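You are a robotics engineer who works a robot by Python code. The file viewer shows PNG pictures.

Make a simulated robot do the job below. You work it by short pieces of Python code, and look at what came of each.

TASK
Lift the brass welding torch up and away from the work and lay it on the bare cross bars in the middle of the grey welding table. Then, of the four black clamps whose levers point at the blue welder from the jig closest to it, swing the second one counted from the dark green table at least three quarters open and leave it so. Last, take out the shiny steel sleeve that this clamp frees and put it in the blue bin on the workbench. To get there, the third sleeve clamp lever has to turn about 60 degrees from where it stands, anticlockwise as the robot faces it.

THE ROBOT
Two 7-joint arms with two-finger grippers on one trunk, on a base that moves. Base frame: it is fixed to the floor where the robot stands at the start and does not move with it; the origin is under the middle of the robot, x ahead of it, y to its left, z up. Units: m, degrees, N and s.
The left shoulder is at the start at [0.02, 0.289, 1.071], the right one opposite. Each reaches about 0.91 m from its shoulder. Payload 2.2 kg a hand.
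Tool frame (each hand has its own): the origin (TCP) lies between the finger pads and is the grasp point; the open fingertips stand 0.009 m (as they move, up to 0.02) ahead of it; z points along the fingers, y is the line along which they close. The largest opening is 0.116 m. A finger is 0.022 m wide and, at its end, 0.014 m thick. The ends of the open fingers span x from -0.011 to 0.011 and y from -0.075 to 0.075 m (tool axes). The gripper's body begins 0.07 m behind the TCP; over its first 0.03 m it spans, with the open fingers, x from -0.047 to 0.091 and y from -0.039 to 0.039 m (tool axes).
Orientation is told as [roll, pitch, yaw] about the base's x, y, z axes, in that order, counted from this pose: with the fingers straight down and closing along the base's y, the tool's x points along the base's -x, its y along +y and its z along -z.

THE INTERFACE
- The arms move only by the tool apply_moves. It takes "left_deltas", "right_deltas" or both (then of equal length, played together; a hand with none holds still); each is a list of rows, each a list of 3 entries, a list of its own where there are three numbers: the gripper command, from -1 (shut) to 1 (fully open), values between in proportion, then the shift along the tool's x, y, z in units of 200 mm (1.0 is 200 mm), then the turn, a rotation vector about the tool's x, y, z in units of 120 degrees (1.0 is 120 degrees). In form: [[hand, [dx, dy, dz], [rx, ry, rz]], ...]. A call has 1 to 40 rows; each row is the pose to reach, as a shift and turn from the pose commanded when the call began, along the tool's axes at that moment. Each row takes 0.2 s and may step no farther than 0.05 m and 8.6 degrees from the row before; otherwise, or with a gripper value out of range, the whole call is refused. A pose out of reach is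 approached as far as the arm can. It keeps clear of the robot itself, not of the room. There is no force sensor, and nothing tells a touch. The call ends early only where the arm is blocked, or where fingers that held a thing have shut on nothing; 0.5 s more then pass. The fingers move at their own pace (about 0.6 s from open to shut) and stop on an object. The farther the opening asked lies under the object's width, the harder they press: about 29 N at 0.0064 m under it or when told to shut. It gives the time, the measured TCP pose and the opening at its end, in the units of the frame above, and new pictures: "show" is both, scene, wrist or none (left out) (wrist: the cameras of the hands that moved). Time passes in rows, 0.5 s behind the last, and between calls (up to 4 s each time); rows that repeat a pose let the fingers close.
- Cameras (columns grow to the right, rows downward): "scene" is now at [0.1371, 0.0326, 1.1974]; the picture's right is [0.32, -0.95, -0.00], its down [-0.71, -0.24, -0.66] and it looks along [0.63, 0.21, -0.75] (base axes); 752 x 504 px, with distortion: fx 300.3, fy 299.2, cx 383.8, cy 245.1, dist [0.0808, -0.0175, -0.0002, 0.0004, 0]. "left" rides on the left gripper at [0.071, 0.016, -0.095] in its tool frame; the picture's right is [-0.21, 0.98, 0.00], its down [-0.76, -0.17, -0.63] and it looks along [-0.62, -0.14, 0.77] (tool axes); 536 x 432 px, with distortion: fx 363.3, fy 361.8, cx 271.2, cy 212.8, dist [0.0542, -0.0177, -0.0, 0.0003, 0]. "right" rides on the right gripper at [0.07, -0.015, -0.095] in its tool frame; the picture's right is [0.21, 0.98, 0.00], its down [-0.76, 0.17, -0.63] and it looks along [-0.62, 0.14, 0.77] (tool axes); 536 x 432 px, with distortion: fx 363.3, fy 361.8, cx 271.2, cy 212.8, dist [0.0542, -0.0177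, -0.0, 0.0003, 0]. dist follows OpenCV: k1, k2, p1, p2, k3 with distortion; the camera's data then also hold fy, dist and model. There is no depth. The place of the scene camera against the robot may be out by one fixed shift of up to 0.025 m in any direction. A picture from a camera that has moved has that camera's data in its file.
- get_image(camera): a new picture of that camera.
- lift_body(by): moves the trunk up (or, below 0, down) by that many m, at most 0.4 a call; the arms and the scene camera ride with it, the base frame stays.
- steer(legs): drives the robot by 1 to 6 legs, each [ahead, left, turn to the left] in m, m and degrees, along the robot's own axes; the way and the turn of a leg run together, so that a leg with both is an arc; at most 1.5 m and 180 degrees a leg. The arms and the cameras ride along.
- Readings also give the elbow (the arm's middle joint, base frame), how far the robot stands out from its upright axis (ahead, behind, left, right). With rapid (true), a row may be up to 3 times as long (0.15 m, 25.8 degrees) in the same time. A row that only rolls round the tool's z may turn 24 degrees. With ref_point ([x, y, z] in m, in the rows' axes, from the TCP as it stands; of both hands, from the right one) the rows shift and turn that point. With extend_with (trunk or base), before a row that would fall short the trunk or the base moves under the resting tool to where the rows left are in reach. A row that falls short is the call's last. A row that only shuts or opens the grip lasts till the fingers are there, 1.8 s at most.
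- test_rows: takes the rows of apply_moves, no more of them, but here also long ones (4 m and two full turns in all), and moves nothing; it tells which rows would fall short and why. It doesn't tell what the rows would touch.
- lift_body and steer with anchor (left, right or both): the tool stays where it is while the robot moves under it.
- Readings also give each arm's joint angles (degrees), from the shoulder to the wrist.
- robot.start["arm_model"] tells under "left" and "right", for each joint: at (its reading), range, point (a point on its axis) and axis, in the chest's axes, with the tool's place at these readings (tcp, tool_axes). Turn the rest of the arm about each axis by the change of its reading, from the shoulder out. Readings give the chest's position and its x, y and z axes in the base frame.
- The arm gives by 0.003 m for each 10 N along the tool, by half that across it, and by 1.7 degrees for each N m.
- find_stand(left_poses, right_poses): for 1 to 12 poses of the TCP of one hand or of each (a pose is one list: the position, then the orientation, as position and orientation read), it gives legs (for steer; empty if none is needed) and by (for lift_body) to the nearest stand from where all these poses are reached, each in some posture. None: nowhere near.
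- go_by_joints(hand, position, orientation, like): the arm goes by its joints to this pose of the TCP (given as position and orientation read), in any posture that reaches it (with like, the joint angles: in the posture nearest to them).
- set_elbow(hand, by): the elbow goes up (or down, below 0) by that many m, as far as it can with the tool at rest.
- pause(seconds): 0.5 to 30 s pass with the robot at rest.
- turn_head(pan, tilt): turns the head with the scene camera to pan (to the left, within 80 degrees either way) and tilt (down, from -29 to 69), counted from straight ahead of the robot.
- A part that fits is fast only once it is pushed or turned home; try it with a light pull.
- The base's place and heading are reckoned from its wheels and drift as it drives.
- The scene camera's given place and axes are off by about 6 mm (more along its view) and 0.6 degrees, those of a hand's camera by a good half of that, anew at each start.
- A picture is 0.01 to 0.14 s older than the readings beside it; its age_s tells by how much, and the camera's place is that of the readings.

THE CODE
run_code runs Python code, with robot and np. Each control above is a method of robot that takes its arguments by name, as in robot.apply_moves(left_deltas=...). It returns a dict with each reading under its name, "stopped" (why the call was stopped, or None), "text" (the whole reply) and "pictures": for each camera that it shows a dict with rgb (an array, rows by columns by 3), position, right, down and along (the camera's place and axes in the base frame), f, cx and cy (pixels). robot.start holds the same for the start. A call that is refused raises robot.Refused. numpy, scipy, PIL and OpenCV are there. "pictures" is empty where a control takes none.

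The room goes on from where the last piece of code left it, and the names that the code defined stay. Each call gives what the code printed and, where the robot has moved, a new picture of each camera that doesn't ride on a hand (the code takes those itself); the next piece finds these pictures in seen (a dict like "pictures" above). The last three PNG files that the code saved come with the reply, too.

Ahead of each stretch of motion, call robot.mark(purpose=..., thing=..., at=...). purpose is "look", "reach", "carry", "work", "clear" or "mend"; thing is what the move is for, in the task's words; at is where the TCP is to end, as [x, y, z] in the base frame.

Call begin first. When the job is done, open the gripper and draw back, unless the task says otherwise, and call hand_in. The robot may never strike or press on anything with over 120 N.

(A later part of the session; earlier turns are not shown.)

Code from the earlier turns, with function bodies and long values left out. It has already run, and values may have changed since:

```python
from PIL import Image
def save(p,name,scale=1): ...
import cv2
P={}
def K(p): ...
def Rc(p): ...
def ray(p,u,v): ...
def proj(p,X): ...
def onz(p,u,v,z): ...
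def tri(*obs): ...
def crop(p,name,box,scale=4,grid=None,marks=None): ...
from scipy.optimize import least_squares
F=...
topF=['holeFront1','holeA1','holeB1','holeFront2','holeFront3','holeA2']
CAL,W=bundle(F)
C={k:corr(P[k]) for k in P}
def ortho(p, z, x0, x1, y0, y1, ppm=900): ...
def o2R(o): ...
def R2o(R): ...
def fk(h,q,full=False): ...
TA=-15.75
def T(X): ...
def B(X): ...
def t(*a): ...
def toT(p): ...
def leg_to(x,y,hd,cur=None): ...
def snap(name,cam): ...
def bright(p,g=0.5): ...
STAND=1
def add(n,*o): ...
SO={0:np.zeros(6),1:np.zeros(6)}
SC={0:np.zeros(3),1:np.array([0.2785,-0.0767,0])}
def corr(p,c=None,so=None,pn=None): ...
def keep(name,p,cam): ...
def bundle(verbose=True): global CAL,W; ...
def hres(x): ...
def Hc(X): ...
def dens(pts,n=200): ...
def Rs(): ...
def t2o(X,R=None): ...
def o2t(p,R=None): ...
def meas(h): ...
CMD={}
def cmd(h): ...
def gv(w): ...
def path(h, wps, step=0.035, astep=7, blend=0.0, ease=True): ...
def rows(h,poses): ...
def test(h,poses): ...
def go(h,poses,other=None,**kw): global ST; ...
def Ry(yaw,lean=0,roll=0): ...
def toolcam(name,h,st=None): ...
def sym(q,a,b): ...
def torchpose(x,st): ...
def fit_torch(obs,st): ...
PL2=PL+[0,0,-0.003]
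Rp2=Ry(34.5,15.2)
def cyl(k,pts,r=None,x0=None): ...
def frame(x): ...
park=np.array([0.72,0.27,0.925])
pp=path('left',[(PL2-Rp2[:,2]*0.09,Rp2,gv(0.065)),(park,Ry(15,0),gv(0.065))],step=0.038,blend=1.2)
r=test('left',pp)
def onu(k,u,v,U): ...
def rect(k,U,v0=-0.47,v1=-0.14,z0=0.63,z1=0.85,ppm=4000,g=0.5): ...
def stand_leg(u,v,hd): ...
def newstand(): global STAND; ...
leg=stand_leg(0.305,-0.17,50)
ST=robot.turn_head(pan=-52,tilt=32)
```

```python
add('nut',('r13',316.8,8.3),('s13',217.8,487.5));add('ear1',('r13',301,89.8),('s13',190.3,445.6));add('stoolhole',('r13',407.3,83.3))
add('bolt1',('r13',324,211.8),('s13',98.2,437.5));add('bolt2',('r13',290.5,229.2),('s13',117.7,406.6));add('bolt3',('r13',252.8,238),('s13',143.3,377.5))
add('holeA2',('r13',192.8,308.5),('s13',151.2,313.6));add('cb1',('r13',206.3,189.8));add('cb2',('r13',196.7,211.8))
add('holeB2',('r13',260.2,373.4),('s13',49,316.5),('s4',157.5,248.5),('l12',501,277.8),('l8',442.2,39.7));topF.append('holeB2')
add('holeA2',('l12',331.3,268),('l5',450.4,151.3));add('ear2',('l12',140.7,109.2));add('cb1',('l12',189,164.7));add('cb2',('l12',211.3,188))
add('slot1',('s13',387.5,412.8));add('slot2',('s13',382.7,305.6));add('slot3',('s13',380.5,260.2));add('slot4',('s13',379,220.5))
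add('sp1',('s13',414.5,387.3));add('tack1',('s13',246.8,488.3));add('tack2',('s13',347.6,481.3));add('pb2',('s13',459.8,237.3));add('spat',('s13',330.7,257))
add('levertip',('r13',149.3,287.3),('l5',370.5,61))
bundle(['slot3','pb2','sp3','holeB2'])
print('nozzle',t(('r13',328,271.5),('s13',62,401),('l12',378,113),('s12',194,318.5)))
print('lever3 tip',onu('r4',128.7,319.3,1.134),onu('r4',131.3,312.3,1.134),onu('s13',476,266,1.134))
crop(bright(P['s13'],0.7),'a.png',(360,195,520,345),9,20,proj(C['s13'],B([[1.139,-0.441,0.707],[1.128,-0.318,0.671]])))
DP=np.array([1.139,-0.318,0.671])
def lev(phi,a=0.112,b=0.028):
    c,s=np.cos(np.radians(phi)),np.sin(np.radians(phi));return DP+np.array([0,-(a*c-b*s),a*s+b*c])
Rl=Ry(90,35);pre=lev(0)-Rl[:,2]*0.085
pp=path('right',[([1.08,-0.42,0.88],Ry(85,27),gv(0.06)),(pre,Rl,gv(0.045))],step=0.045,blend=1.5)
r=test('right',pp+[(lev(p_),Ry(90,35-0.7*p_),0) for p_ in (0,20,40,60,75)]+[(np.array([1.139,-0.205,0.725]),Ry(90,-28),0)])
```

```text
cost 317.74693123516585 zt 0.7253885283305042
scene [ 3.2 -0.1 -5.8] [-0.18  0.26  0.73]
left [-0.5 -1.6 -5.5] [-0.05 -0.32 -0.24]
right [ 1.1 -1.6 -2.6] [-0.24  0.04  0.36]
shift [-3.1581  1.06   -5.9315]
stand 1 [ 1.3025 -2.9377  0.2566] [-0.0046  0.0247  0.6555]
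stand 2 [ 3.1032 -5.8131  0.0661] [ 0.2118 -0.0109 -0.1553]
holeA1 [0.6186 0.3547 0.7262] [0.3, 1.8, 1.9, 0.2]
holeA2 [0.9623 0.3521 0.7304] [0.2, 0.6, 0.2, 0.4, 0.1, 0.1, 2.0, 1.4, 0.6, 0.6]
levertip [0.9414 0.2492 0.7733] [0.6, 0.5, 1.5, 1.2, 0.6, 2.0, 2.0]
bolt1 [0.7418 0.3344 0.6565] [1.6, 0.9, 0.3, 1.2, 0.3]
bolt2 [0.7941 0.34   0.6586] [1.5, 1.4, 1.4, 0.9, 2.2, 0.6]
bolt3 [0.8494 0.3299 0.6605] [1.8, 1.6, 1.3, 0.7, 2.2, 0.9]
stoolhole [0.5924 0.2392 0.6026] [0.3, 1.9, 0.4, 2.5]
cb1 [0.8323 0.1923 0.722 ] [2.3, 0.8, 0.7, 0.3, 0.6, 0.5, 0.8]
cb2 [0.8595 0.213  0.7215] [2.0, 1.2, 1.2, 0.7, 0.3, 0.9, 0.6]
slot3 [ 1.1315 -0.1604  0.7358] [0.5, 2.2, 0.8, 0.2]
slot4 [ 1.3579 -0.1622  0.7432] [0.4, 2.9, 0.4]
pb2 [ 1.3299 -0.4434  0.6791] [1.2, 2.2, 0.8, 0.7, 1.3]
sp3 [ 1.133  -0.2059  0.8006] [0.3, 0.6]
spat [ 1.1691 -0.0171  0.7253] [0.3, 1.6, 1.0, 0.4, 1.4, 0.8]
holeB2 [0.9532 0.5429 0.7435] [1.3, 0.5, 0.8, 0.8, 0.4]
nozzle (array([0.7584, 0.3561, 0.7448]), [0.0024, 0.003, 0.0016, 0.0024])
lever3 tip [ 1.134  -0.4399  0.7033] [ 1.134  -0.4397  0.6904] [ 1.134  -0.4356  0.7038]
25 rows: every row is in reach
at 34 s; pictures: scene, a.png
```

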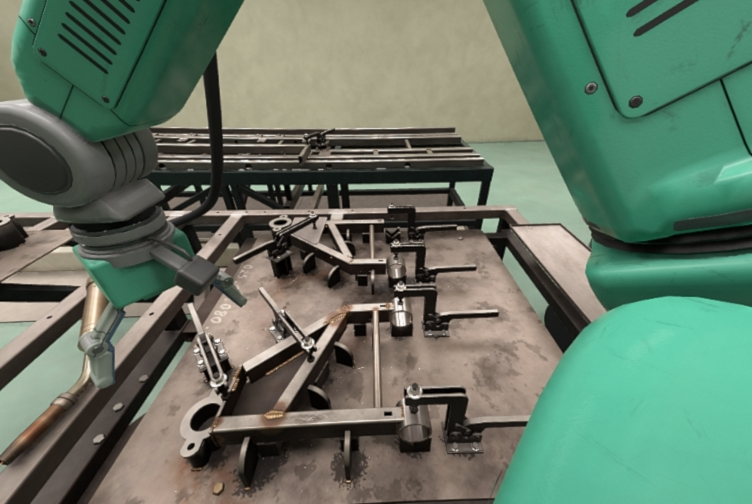

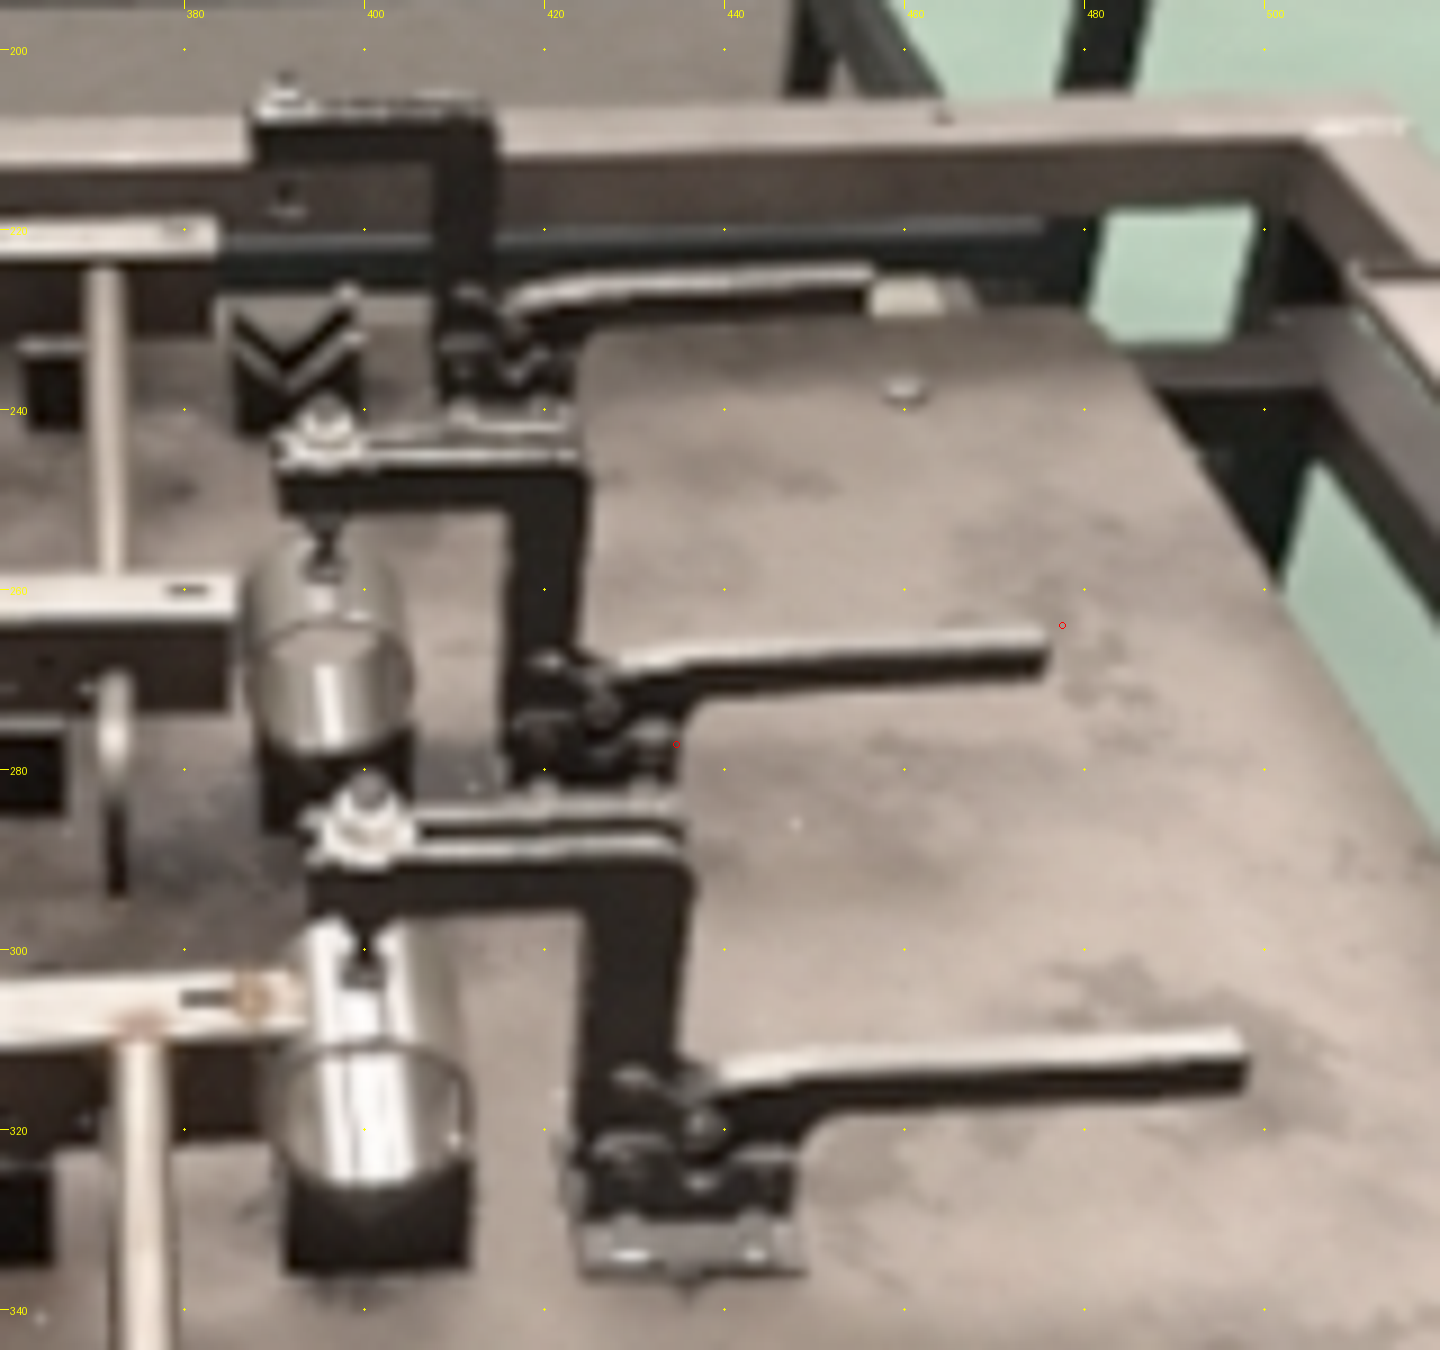

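```python
import inspect
_ls=least_squares
def least_squares(*a,**k):
    if k.get('max_nfev')==15:
        k['max_nfev']=60;k2=dict(k);k2['loss']='linear'
        s=_ls(*a,**k2);return _ls(a[0],s.x,**k)
    return _ls(*a,**k)
bundle(['slot3','pb2','sp3','holeB2'])
snap('s14','scene');snap('r14','right')
for a,b in(('s13','s14'),('r13','r14')):
    print(P[a]['position'],P[b]['position'],P[a]['along'],P[b]['along'],cv2.phaseCorrelate(np.array(P[a]['rgb']).mean(2),np.array(P[b]['rgb']).mean(2)))
print('lever3 tip',onu('r4',128.7,319.3,1.134),onu('r4',131.3,312.3,1.134),onu('s13',476.3,266.3,1.134))
```

```text
cost 68.97583608800807 zt 0.722626287616288
scene [ 2.  -1.4 -5.2] [-0.32 -0.17  0.4 ]
left [ 0.2 -1.1 -0.9] [ 0.16 -0.13 -0.69]
right [0.3 0.3 2.5] [-0.16  0.16 -0.01]
shift [-0.9435 -3.3432 -7.221 ]
stand 1 [ 7.9325 -0.608  -0.0558] [ 0.0007 -0.0009  0.6134]
stand 2 [ 4.5066 -3.9926 -0.0201] [-0.0041  0.0231 -0.9047]
cb1 [0.8408 0.1971 0.7148] [3.2, 0.6, 0.1, 0.3, 0.2, 0.3, 0.7]
slot3 [ 1.1481 -0.158   0.7265] [0.0, 0.1, 0.1, 0.1]
pb2 [ 1.3949 -0.4588  0.6463] [0.1, 0.4, 0.2, 0.2, 0.4]
sp3 [ 1.1423 -0.2004  0.7965] [0.2, 0.1]
holeB2 [0.973  0.5648 0.7234] [0.4, 0.1, 0.4, 0.3, 0.2]
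[ 0.387  -0.2496  1.2281] [ 0.387  -0.2496  1.2281] [ 0.8105 -0.2464 -0.5314] [ 0.8105 -0.2464 -0.5314] ((-0.0018859535358615176, -0.0046064242998795635), 0.9924004433904794)
[ 0.6443 -0.1509  1.0419] [ 0.6443 -0.1509  1.0419] [ 0.427   0.4651 -0.7755] [ 0.427   0.4651 -0.7755] ((-0.006939471639441308, -0.0045771263513643135), 0.9869423881710208)
lever3 tip [ 1.134  -0.4314  0.7065] [ 1.134  -0.4313  0.6939] [ 1.134  -0.4318  0.7076]
at 34 s; pictures: none, as the robot has not moved
```

```python
F['cb1']=[x for x in F['cb1'] if x[0]!='left0'];F['cb2']=[x for x in F['cb2'] if x[0]!='left0']
print('nozzle',t(('r13',328,271.5),('s13',62,401),('l12',378,113),('s12',194,318.5)),T(W['holeA1']),T(W['holeA2']))
U=1.148
for n,uv,du in [('tip top',(128.7,319.3),-.005),('tip bot',(131.3,312.3),-.005),('D',(212.2,299.3),-.014),('A',(235,302.3),-.014),('C',(221.8,308),-.014),('B',(232.7,317),-.014),('arm end top',(290,368.5),-.011),('sleeve top',(279,331.5),-.025),('sleeve l',(296,317),-.025),('sleeve r',(261.5,317),-.025),('sleeve b',(278.5,302),-.025)]:
    print(n,onu('r4',*uv,U+du))
for n in('slot1','slot2','slot4','tack2','tack3','tackq','vb2a','vb2b'):print(n,T(W[n]))
```

```text
nozzle (array([0.7668, 0.3633, 0.7364]), [0.0024, 0.0022, 0.0005, 0.0026]) [0.6212 0.3577 0.7228] [0.9713 0.36   0.7224]
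tip top [ 1.143  -0.4351  0.7004]
tip bot [ 1.143  -0.435   0.6875]
D [ 1.134  -0.3092  0.6672]
A [ 1.134  -0.2716  0.6724]
C [ 1.134  -0.2918  0.6838]
B [ 1.134  -0.273   0.7003]
arm end top [ 1.137  -0.1863  0.7802]
sleeve top [ 1.123  -0.2015  0.7315]
sleeve l [ 1.123  -0.1749  0.7058]
sleeve r [ 1.123 -0.228  0.707]
sleeve b [ 1.123  -0.2014  0.6785]
slot1 [ 0.7184 -0.1586  0.7269]
slot2 [ 0.9637 -0.1575  0.7271]
slot4 [ 1.3889 -0.1595  0.7291]
tack2 [ 0.6622 -0.0931  0.6454]
tack3 [ 0.9091 -0.1352  0.6421]
tackq [ 1.0936 -0.1333  0.6442]
vb2a [ 0.9437 -0.1778  0.6438]
vb2b [ 0.9449 -0.228   0.6433]
at 34 s; pictures: none, as the robot has not moved
```

```python
DP=np.array([1.148,-0.3095,0.668])
def lev(phi,a=0.118,b=0.030):
    c,s=np.cos(np.radians(phi)),np.sin(np.radians(phi));return DP+np.array([0,-(a*c-b*s),a*s+b*c])
Rl=Ry(90,35);pre=lev(0)-Rl[:,2]*0.07
pp=path('right',[([1.09,-0.43,0.87],Ry(86,28),gv(0.055)),(pre,Rl,gv(0.042))],step=0.045,blend=1.5)
r=test('right',pp+[(lev(p_),Ry(90,35-0.7*p_),0) for p_ in (0,20,40,60,75)]+[(np.array([1.148,-0.2,0.725]),Ry(90,-28),0)])
if 'every row' in r['text']:
    robot.mark(purpose="reach",thing="lever of the second black clamp from the dark green table",at=t2o(lev(0)).tolist())
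    go('right',pp)
    snap('s15','scene');snap('r15','right')
    mk=[DP,lev(0,0.1255,0.0335),lev(0,0.1,0.0335),lev(0,0.05,0.0335),T(W['sp3']),T(W['slot3'])]
    crop(P['s15'],'a.png',(340,150,580,360),6,20);crop(bright(P['r15'],0.7),'b.png',(0,0,536,432),2.6,20,proj(C['r15'],B(mk)))
```

```text
25 rows: every row is in reach
right at [ 1.1525 -0.4702  0.7526] err [ 0.0045 -0.0026 -0.0027] rot err [-0.3  0.  -0. ] open 0.0396 [122.2, 75.9, -15.1, 42.6, 16.5, -70.8, -121.3] elbow [ 0.8668 -0.5031  1.0892]
stopped None ["right joints allow a turn about the tool's z of: [300.0, -60.0]"] chest [ 0.3098 -0.1691  1.0692]
at 38 s; pictures: scene, a.png, b.png
```

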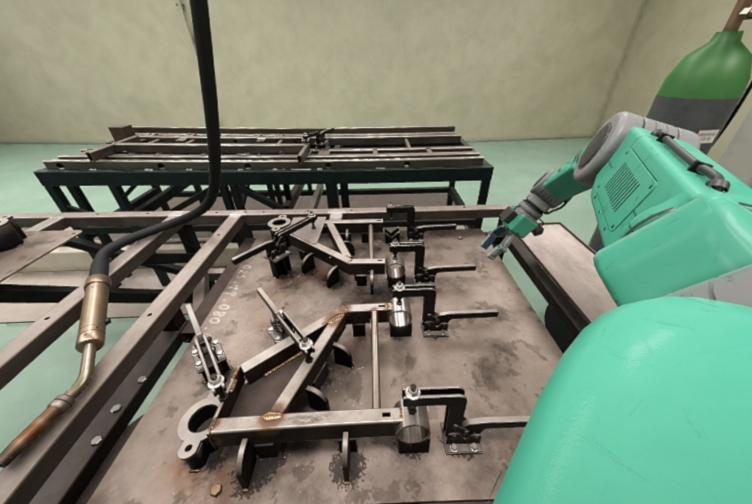

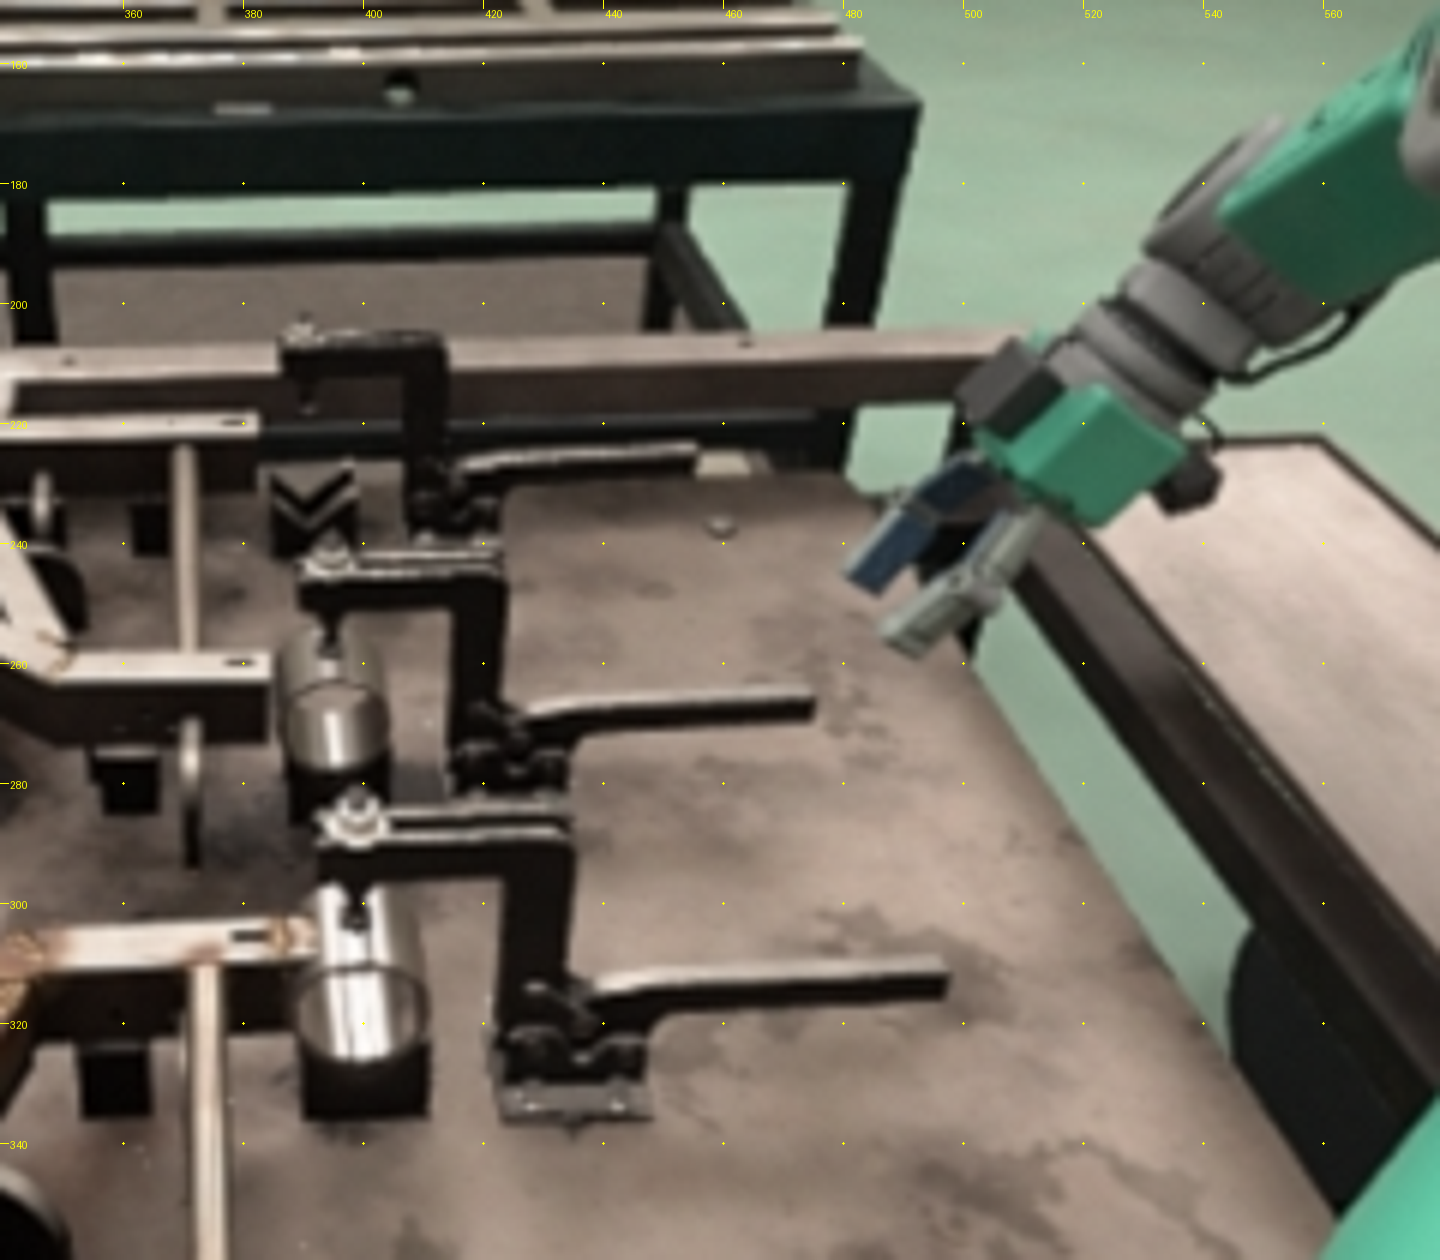

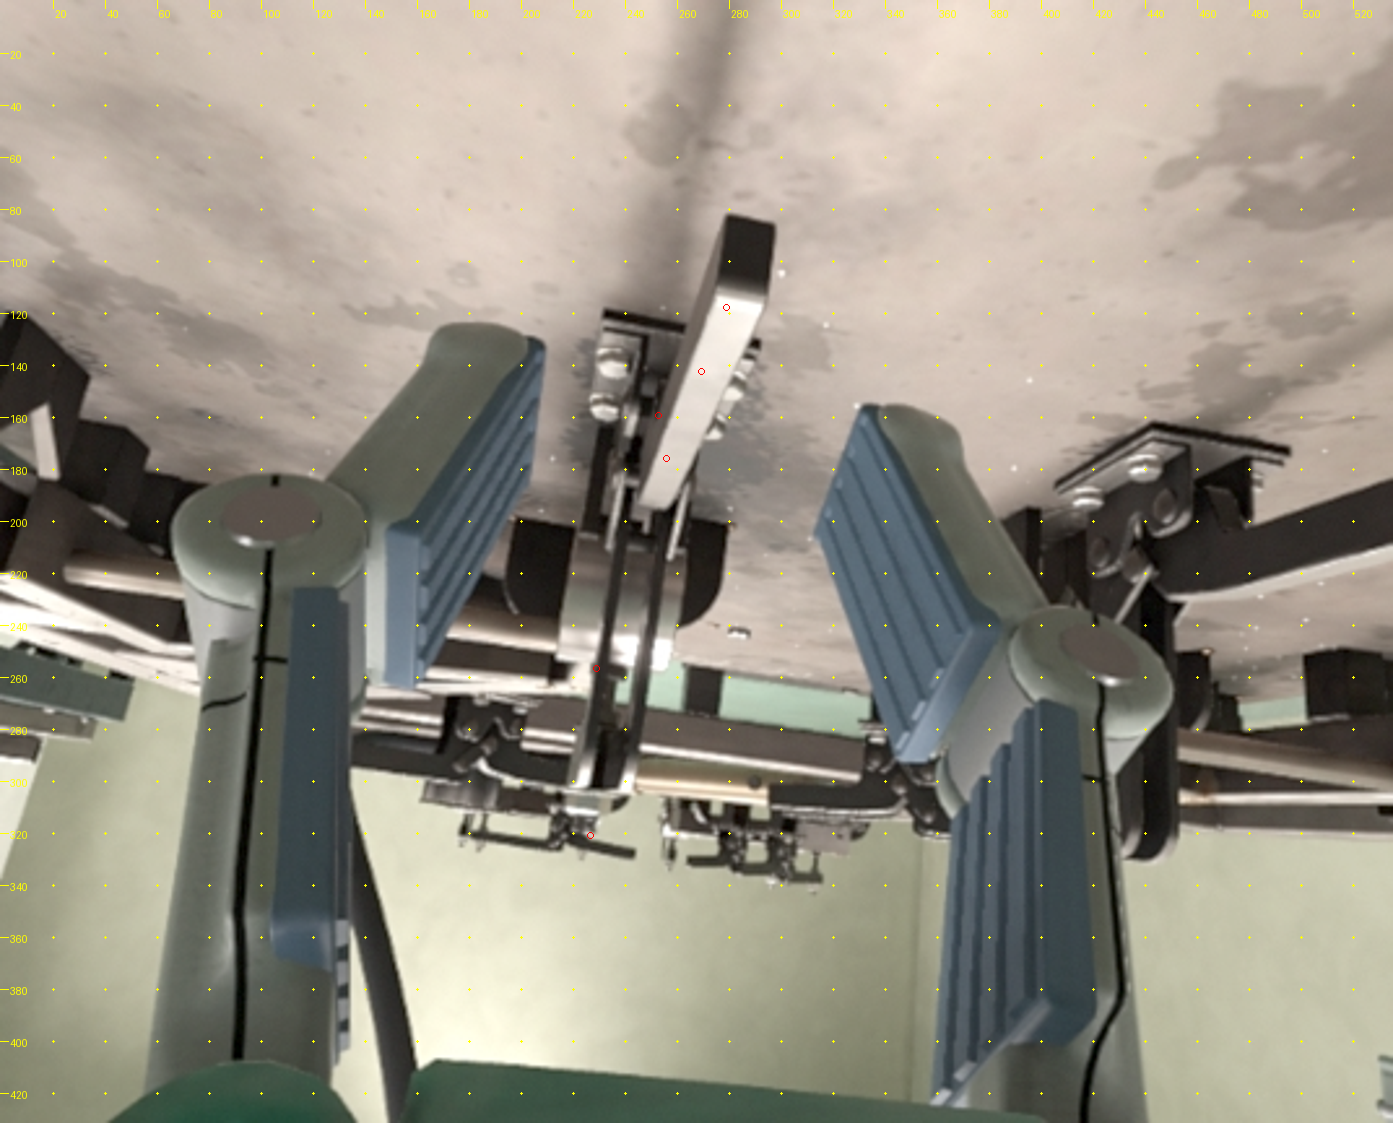

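```python
add('l3top',('r15',294.5,113),('r4',128.7,319.3),('s13',476.3,266.3),('s15',475.3,266.5))
add('l3bot',('r15',297.7,86),('r4',131.3,312.3),('s13',475.5,269.6),('s15',474.8,269.7))
add('pb2',('s15',459.6,237.3));add('slot3',('s15',379.3,259.8));add('slot2',('s15',381.3,305.4));add('slot4',('s15',378.3,219.8))
add('pb',('r15',283.6,243.3));add('base2n',('r15',495.5,172.3),('r4',197.5,196));add('base3n',('r15',291.5,130),('r4',207,283.4))
bundle(['l3top','l3bot','slot3','base2n','base3n'])
def onv(k,u,v,V):
    o,d=ray(toT(C[k]),u,v);return o+d*(V-o[1])/d[1]
V=T(W['l3top'])[1]
for uv in [(279,82),(297.7,86),(275,109.5),(294.5,113)]:print(onv('r15',*uv,V))
for uv in [(216.5,236),(260.5,238),(214.3,251),(257,256.5)]:print('sleeve',onv('r15',*uv,-0.228 if uv[1]<245 else -0.2))
print(meas('right')[0])
```

```text
cost 54.48376595543173 zt 0.7221418732054679
scene [ 2.5 -1.5 -4.7] [-0.35 -0.11  0.45]
left [ 0.2 -1.1 -0.3] [ 0.27 -0.12 -0.67]
right [ 0.  -0.1  2.2] [-0.12  0.16  0.05]
shift [-2.0469 -2.4331 -6.9821]
stand 1 [ 7.8191 -1.3086  0.0433] [ 0.0067 -0.0078  0.6369]
stand 2 [ 5.2716 -4.462   0.1524] [-0.0138  0.0139 -0.8459]
slot3 [ 1.1488 -0.1589  0.7252] [0.1, 0.1, 0.2, 0.1, 0.3]
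l3top [ 1.143  -0.4365  0.6991] [0.0, 0.1, 0.2, 0.5]
l3bot [ 1.1433 -0.4371  0.6855] [0.2, 0.4, 0.5, 0.1]
base2n [ 0.9402 -0.3189  0.6433] [0.2, 0.3]
base3n [ 1.1231 -0.3212  0.6424] [0.1, 0.1]
[ 1.1519 -0.4365  0.685 ]
[ 1.1431 -0.4365  0.685 ]
[ 1.1521 -0.4365  0.6994]
[ 1.1431 -0.4365  0.6991]
sleeve [ 1.1678 -0.228   0.7193]
sleeve [ 1.1248 -0.228   0.7145]
sleeve [ 1.1674 -0.2     0.7298]
sleeve [ 1.1223 -0.2     0.7289]
[ 1.1535 -0.4695  0.753 ]
at 38 s; pictures: none, as the robot has not moved
```

```python
for n,uv in [('D',(212.2,299.3)),('A',(235,302.3))]:print(n,onu('r4',*uv,1.1475-0.014))
DP=np.array([1.1475,-0.311,0.666])
def lev(phi,a=0.118,b=0.029):
    c,s=np.cos(np.radians(phi)),np.sin(np.radians(phi));return DP+np.array([0,-(a*c-b*s),a*s+b*c])
CMD.pop('right',None)
pp=path('right',[(lev(0),Rl,gv(0.032))],step=0.025)
go('right',pp+[(lev(0),Rl,-1)])
snap('s16','scene');snap('r16','right')
crop(P['s16'],'a.png',(340,150,580,360),6,20);crop(bright(P['r16'],0.7),'b.png',(0,0,536,432),2,20)
```

```text
D [ 1.1335 -0.3103  0.6664]
A [ 1.1335 -0.2727  0.6717]
right at [ 1.1447 -0.4289  0.6934] err [-0.0028  0.0001 -0.0016] rot err [-0.3  0.   0. ] open 0.0093 [103.7, 73.8, 0.0, 45.8, 21.5, -63.5, -124.0] elbow [ 0.8751 -0.4837  1.0652]
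stopped None ["right joints allow a turn about the tool's z of: [310.0, -50.0]"] chest [ 0.3093 -0.1686  1.069 ]
at 40 s; pictures: scene, a.png, b.png
```

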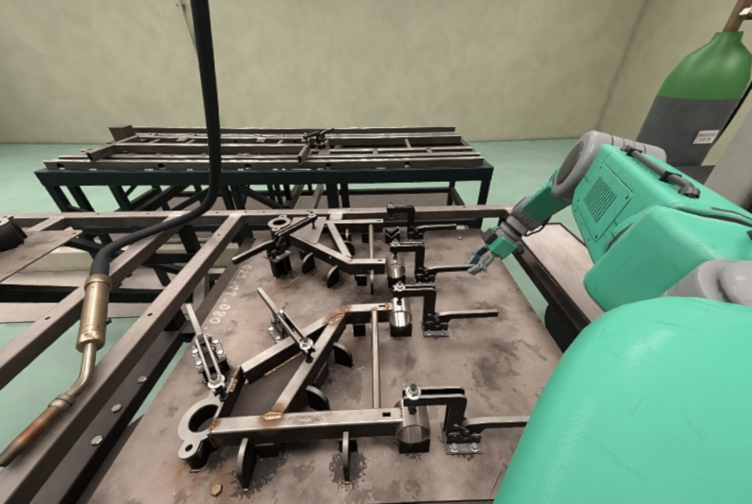

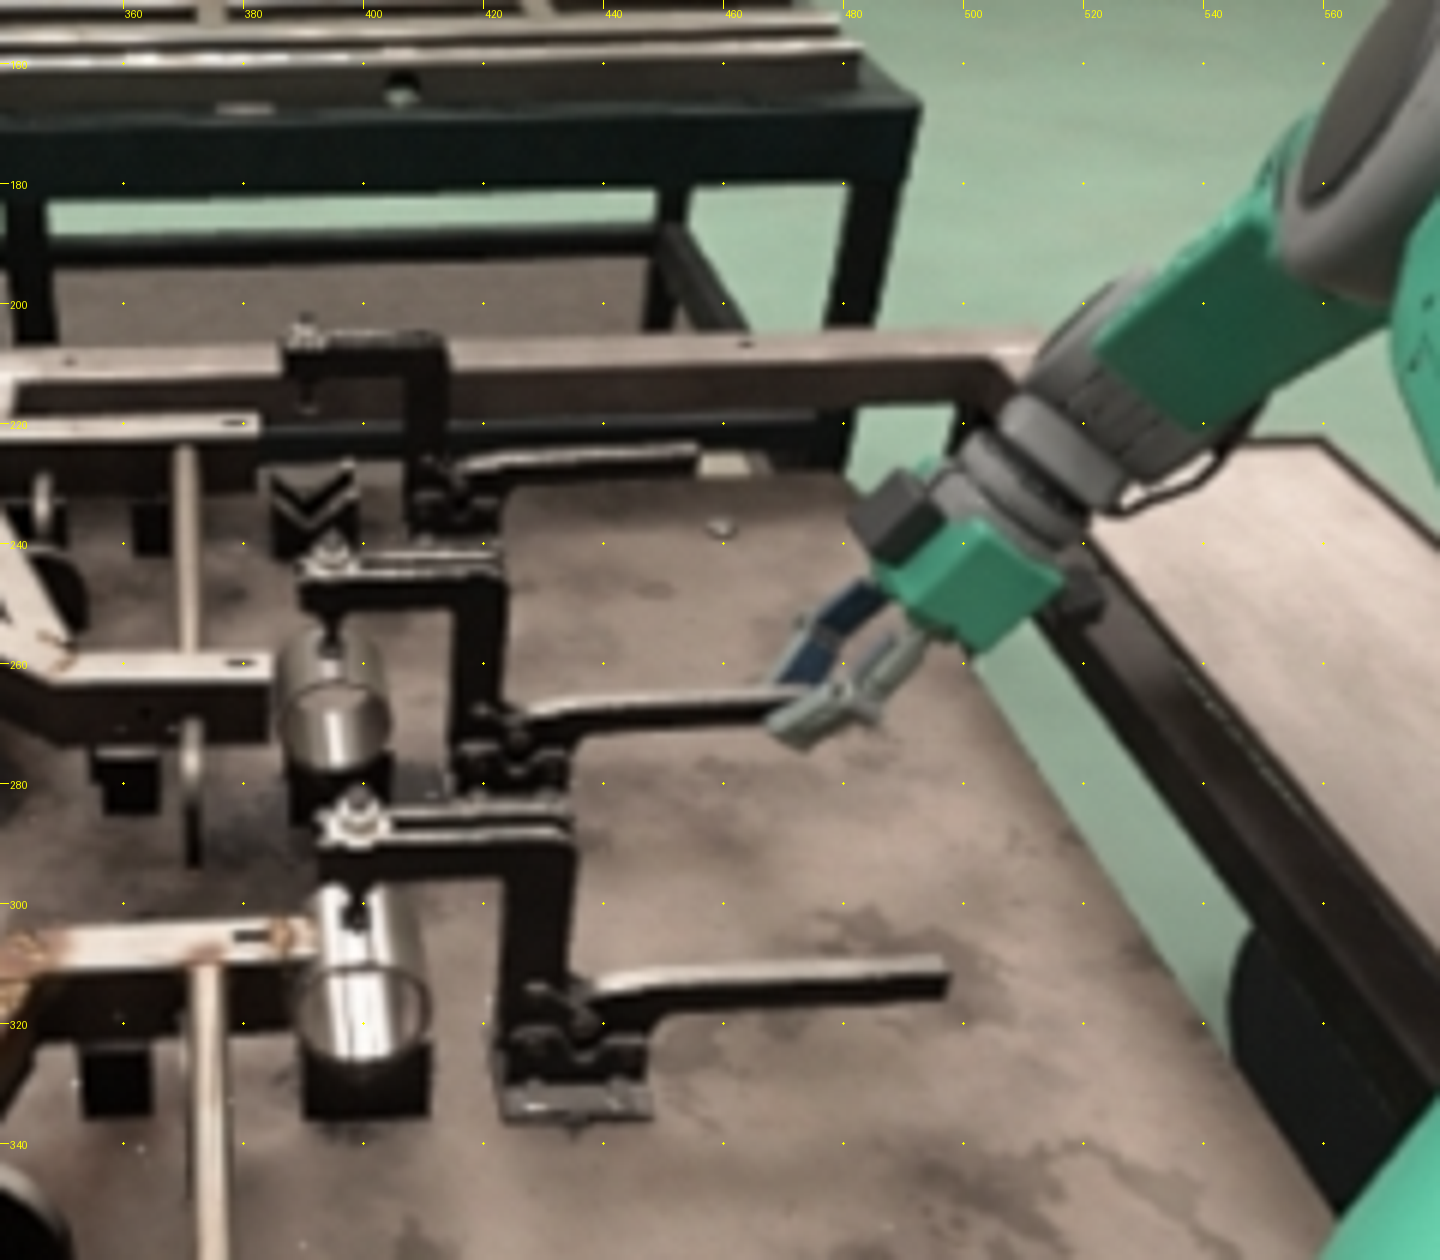

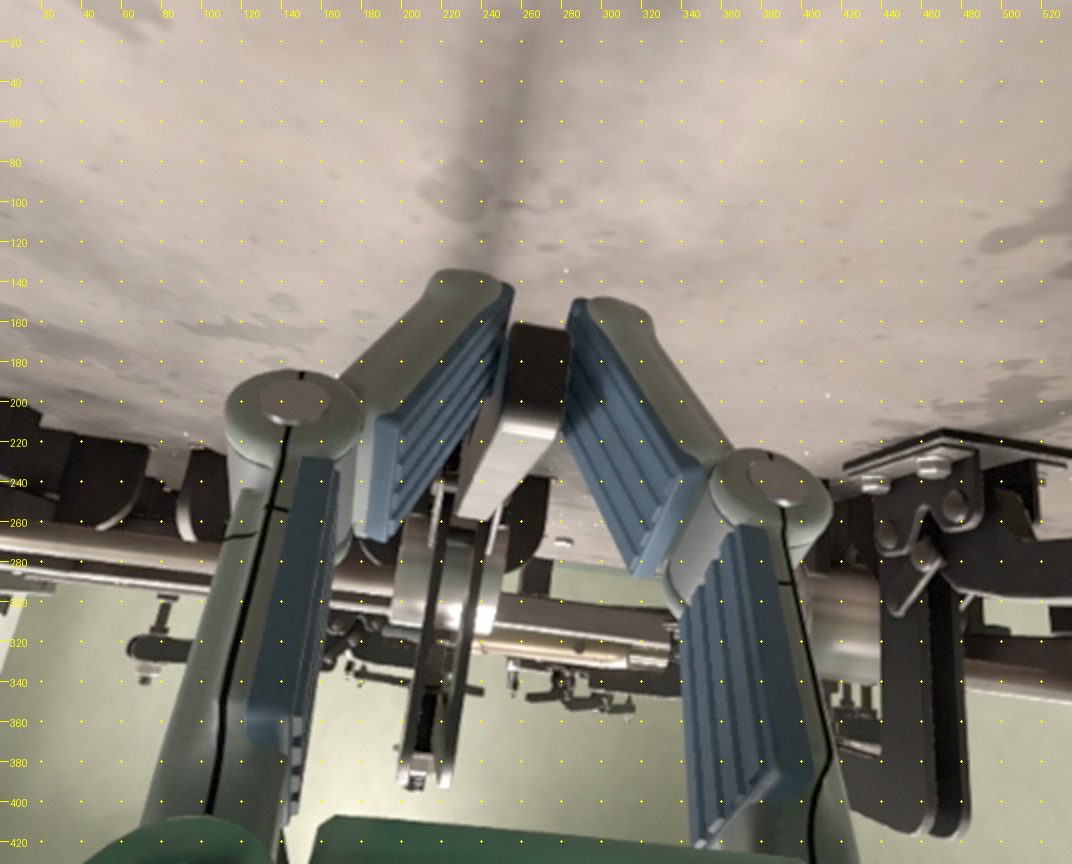

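```python
robot.mark(purpose="work",thing="lever of the second black clamp from the dark green table",at=t2o(lev(72)).tolist())
DP[0]=1.1465
pp=[(lev(p_),Ry(90,35-0.7*p_),-1) for p_ in (2,5,9,14,19,24,28,30)]
go('right',pp)
snap('s17','scene');snap('r17','right')
Image.fromarray(rect('s17',1.14,z1=0.88,g=0.7)).save('a.png');crop(bright(P['r17'],0.7),'b.png',(0,0,536,432),2,20)
```

```text
right at [ 1.1437 -0.3981  0.7503] err [-0.0028  0.0006  0.0002] rot err [0.4 0.2 0.1] open 0.0093 [131.3, 57.0, -29.5, 66.5, 9.8, -47.2, -108.0] elbow [ 0.8803 -0.4193  1.1739]
stopped None ["right joints allow a turn about the tool's z of: [300.0, -90.0]"] chest [ 0.3117 -0.169   1.0704]
at 42 s; pictures: scene, a.png, b.png
```

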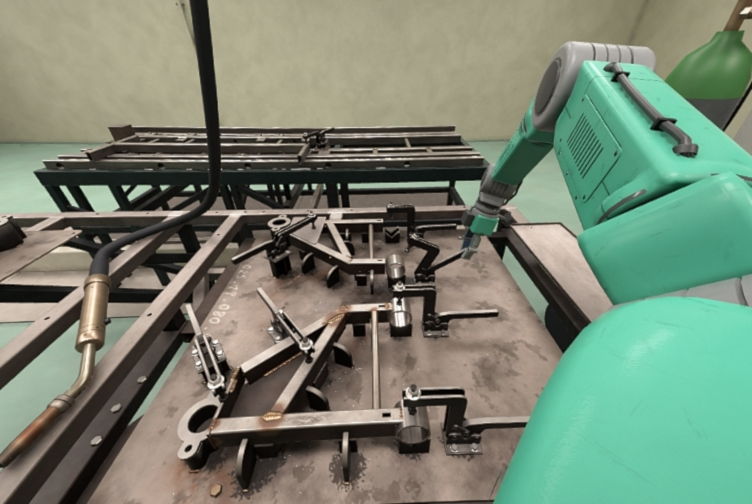

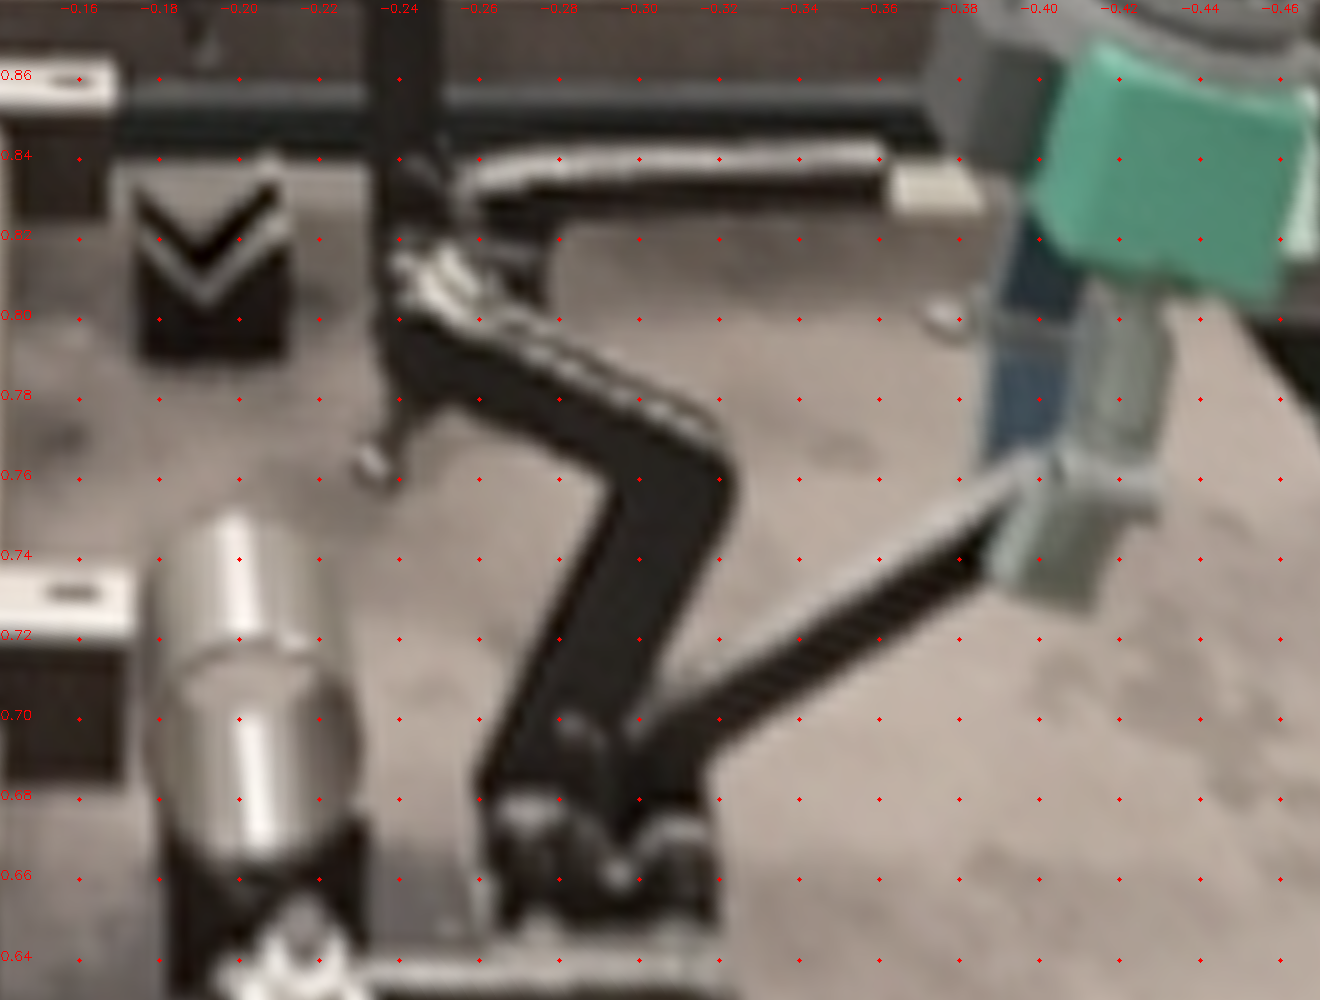

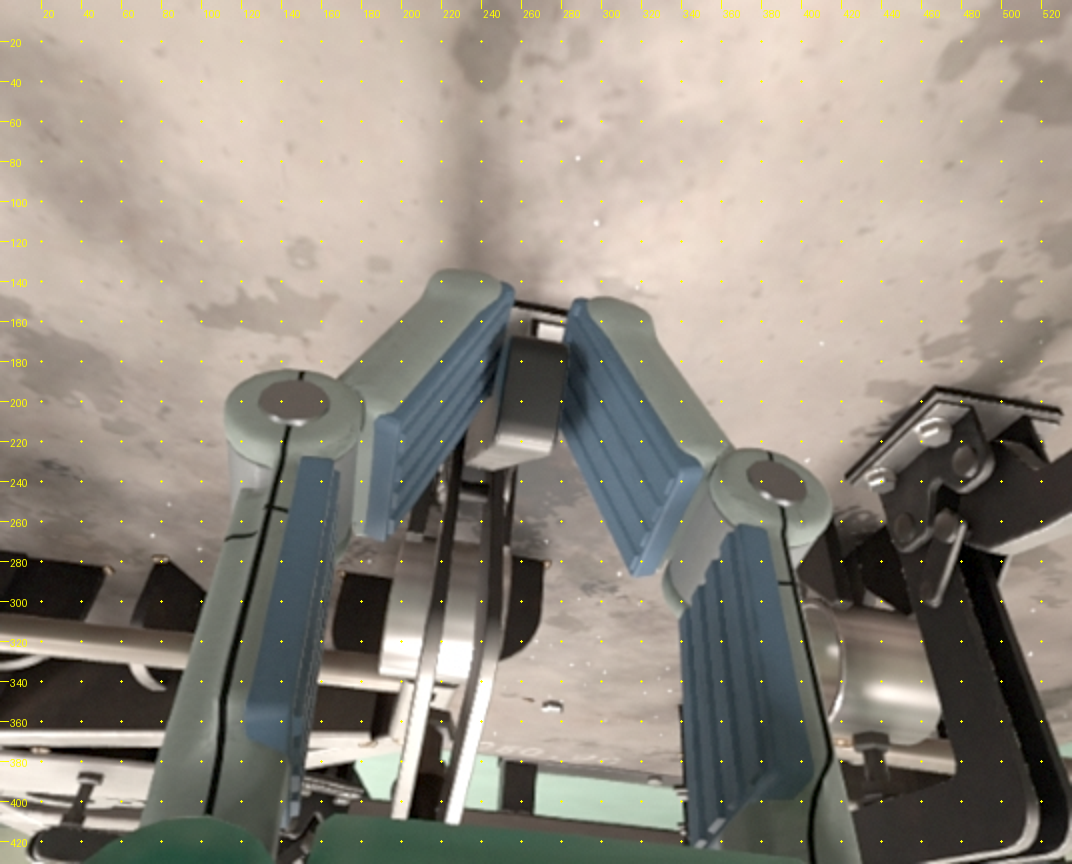

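```python
pp=[(lev(p_,0.118,0.029-0.003*(p_-30)/17),Ry(90,14),-1) for p_ in (33,37.5,42,45.5,47)]
go('right',pp)
snap('s18','scene');snap('r18','right')
Image.fromarray(rect('s18',1.14,z1=0.88,g=0.7)).save('a.png');crop(bright(P['r18'],0.7),'b.png',(0,0,536,432),2,20)
```

```text
right at [ 1.1451 -0.3744  0.7723] err [-0.0014 -0.0019  0.0022] rot err [0.4 0.1 0.1] open 0.0093 [133.2, 53.7, -30.1, 68.7, 9.9, -47.4, -105.6] elbow [ 0.8766 -0.404   1.1888]
stopped None ["right joints allow a turn about the tool's z of: [300.0, -100.0]"] chest [ 0.3085 -0.1694  1.0703]
at 44 s; pictures: scene, a.png, b.png
```

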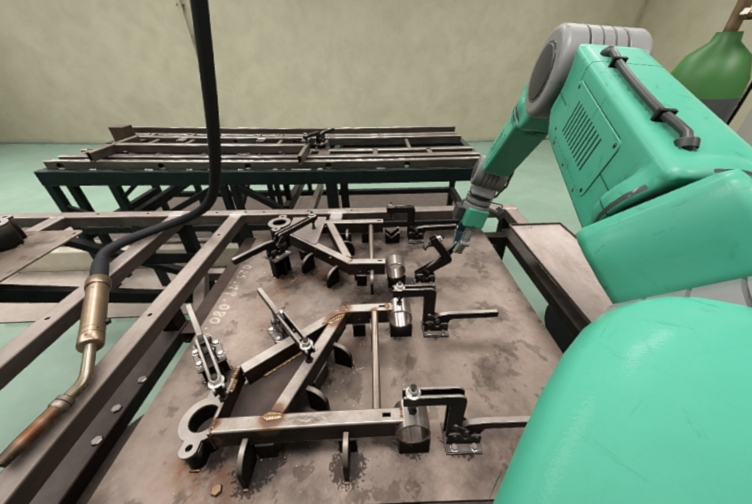

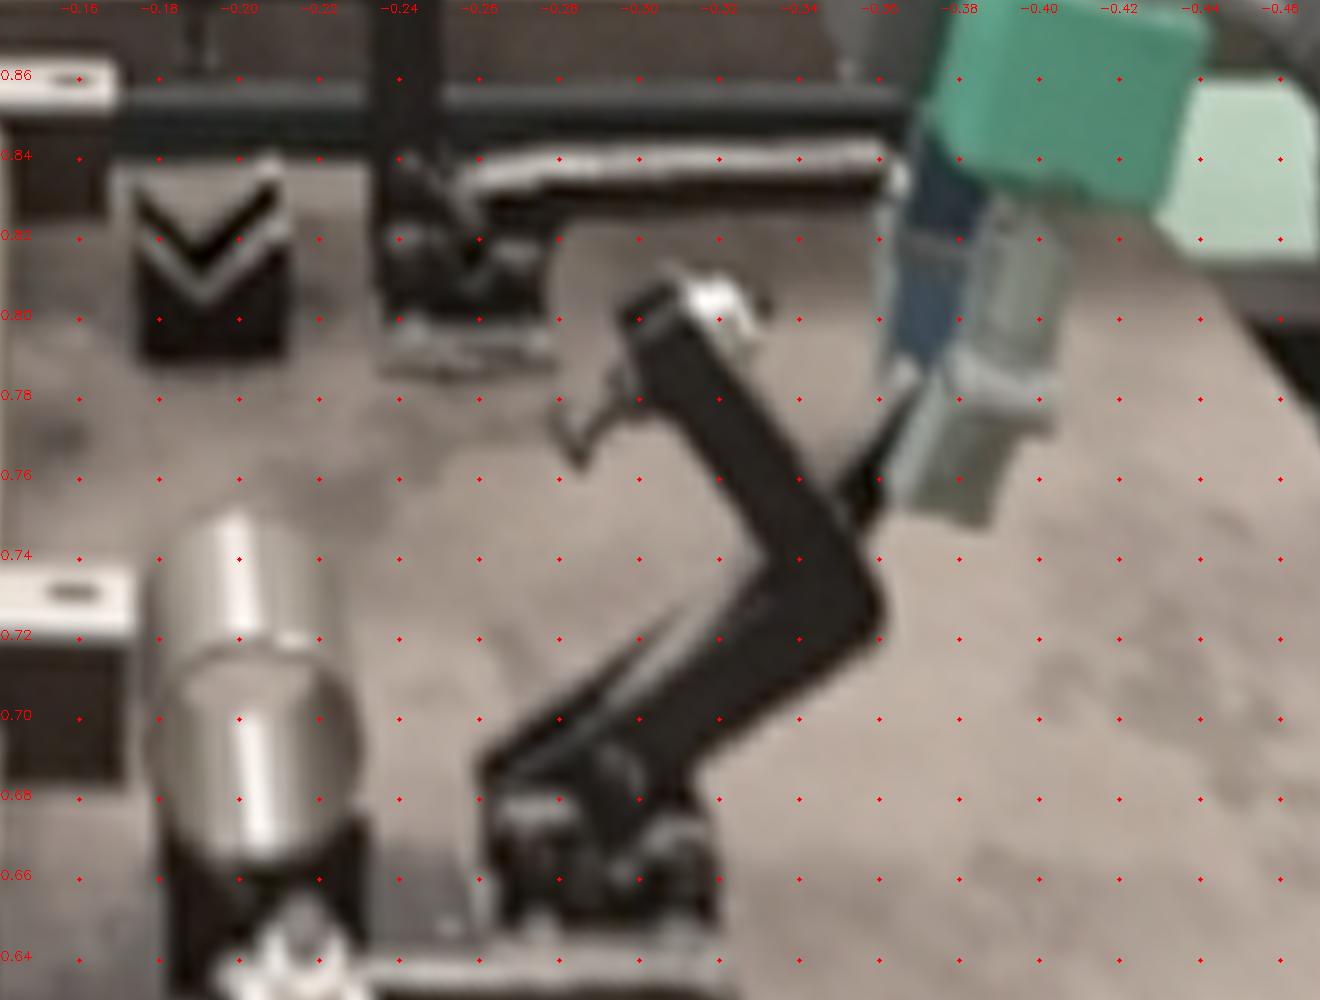

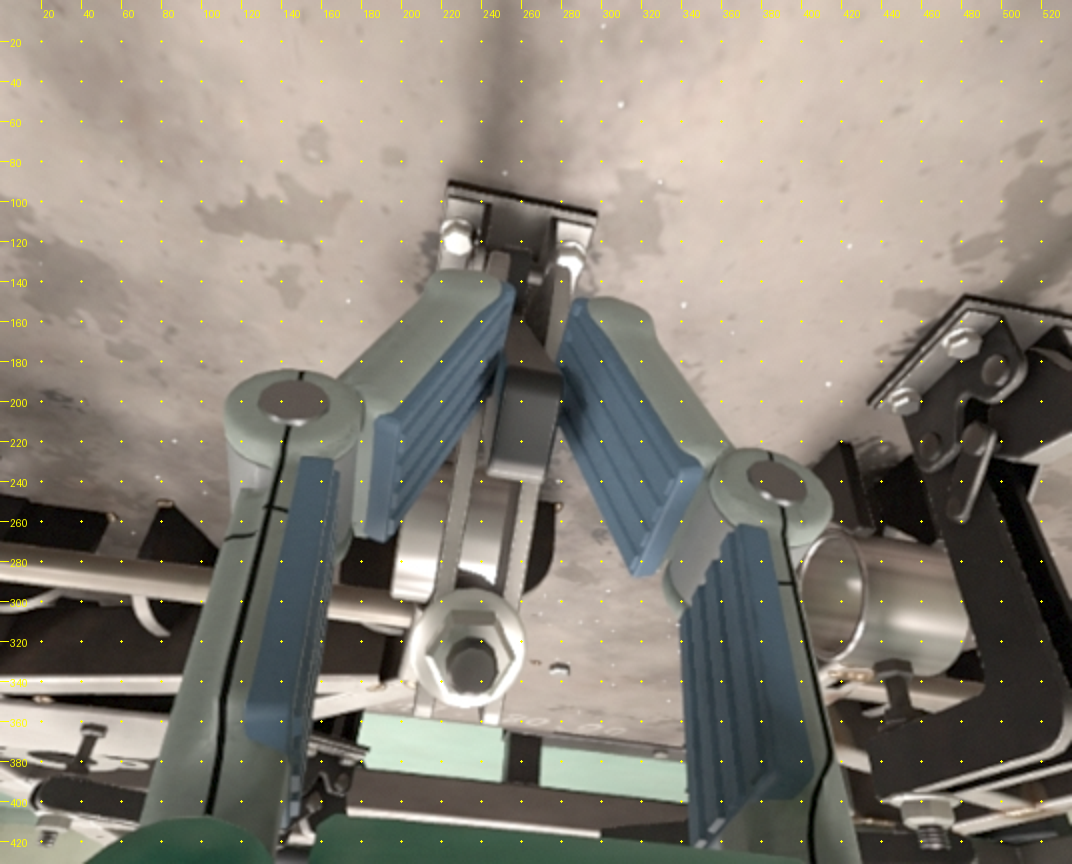

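```python
p_,R_=o2t(*cmd('right'))
go('right',[(p_,R_,gv(0.046))])
snap('s19','scene');snap('r19','right')
Image.fromarray(rect('s19',1.14,z1=0.88,g=0.7)).save('a.png');crop(bright(P['r19'],0.7),'b.png',(0,0,536,432),2.6,20)
```

```text
right at [ 1.144  -0.3707  0.7722] err [-0.0025  0.0017  0.0021] rot err [ 0.3 -0.3  0.1] open 0.0442 [133.8, 53.7, -30.2, 69.1, 10.0, -47.4, -105.7] elbow [ 0.8766 -0.4039  1.1903]
stopped None ["right joints allow a turn about the tool's z of: [300.0, -100.0]"] chest [ 0.3084 -0.1677  1.07  ]
at 45 s; pictures: scene, a.png, b.png
```

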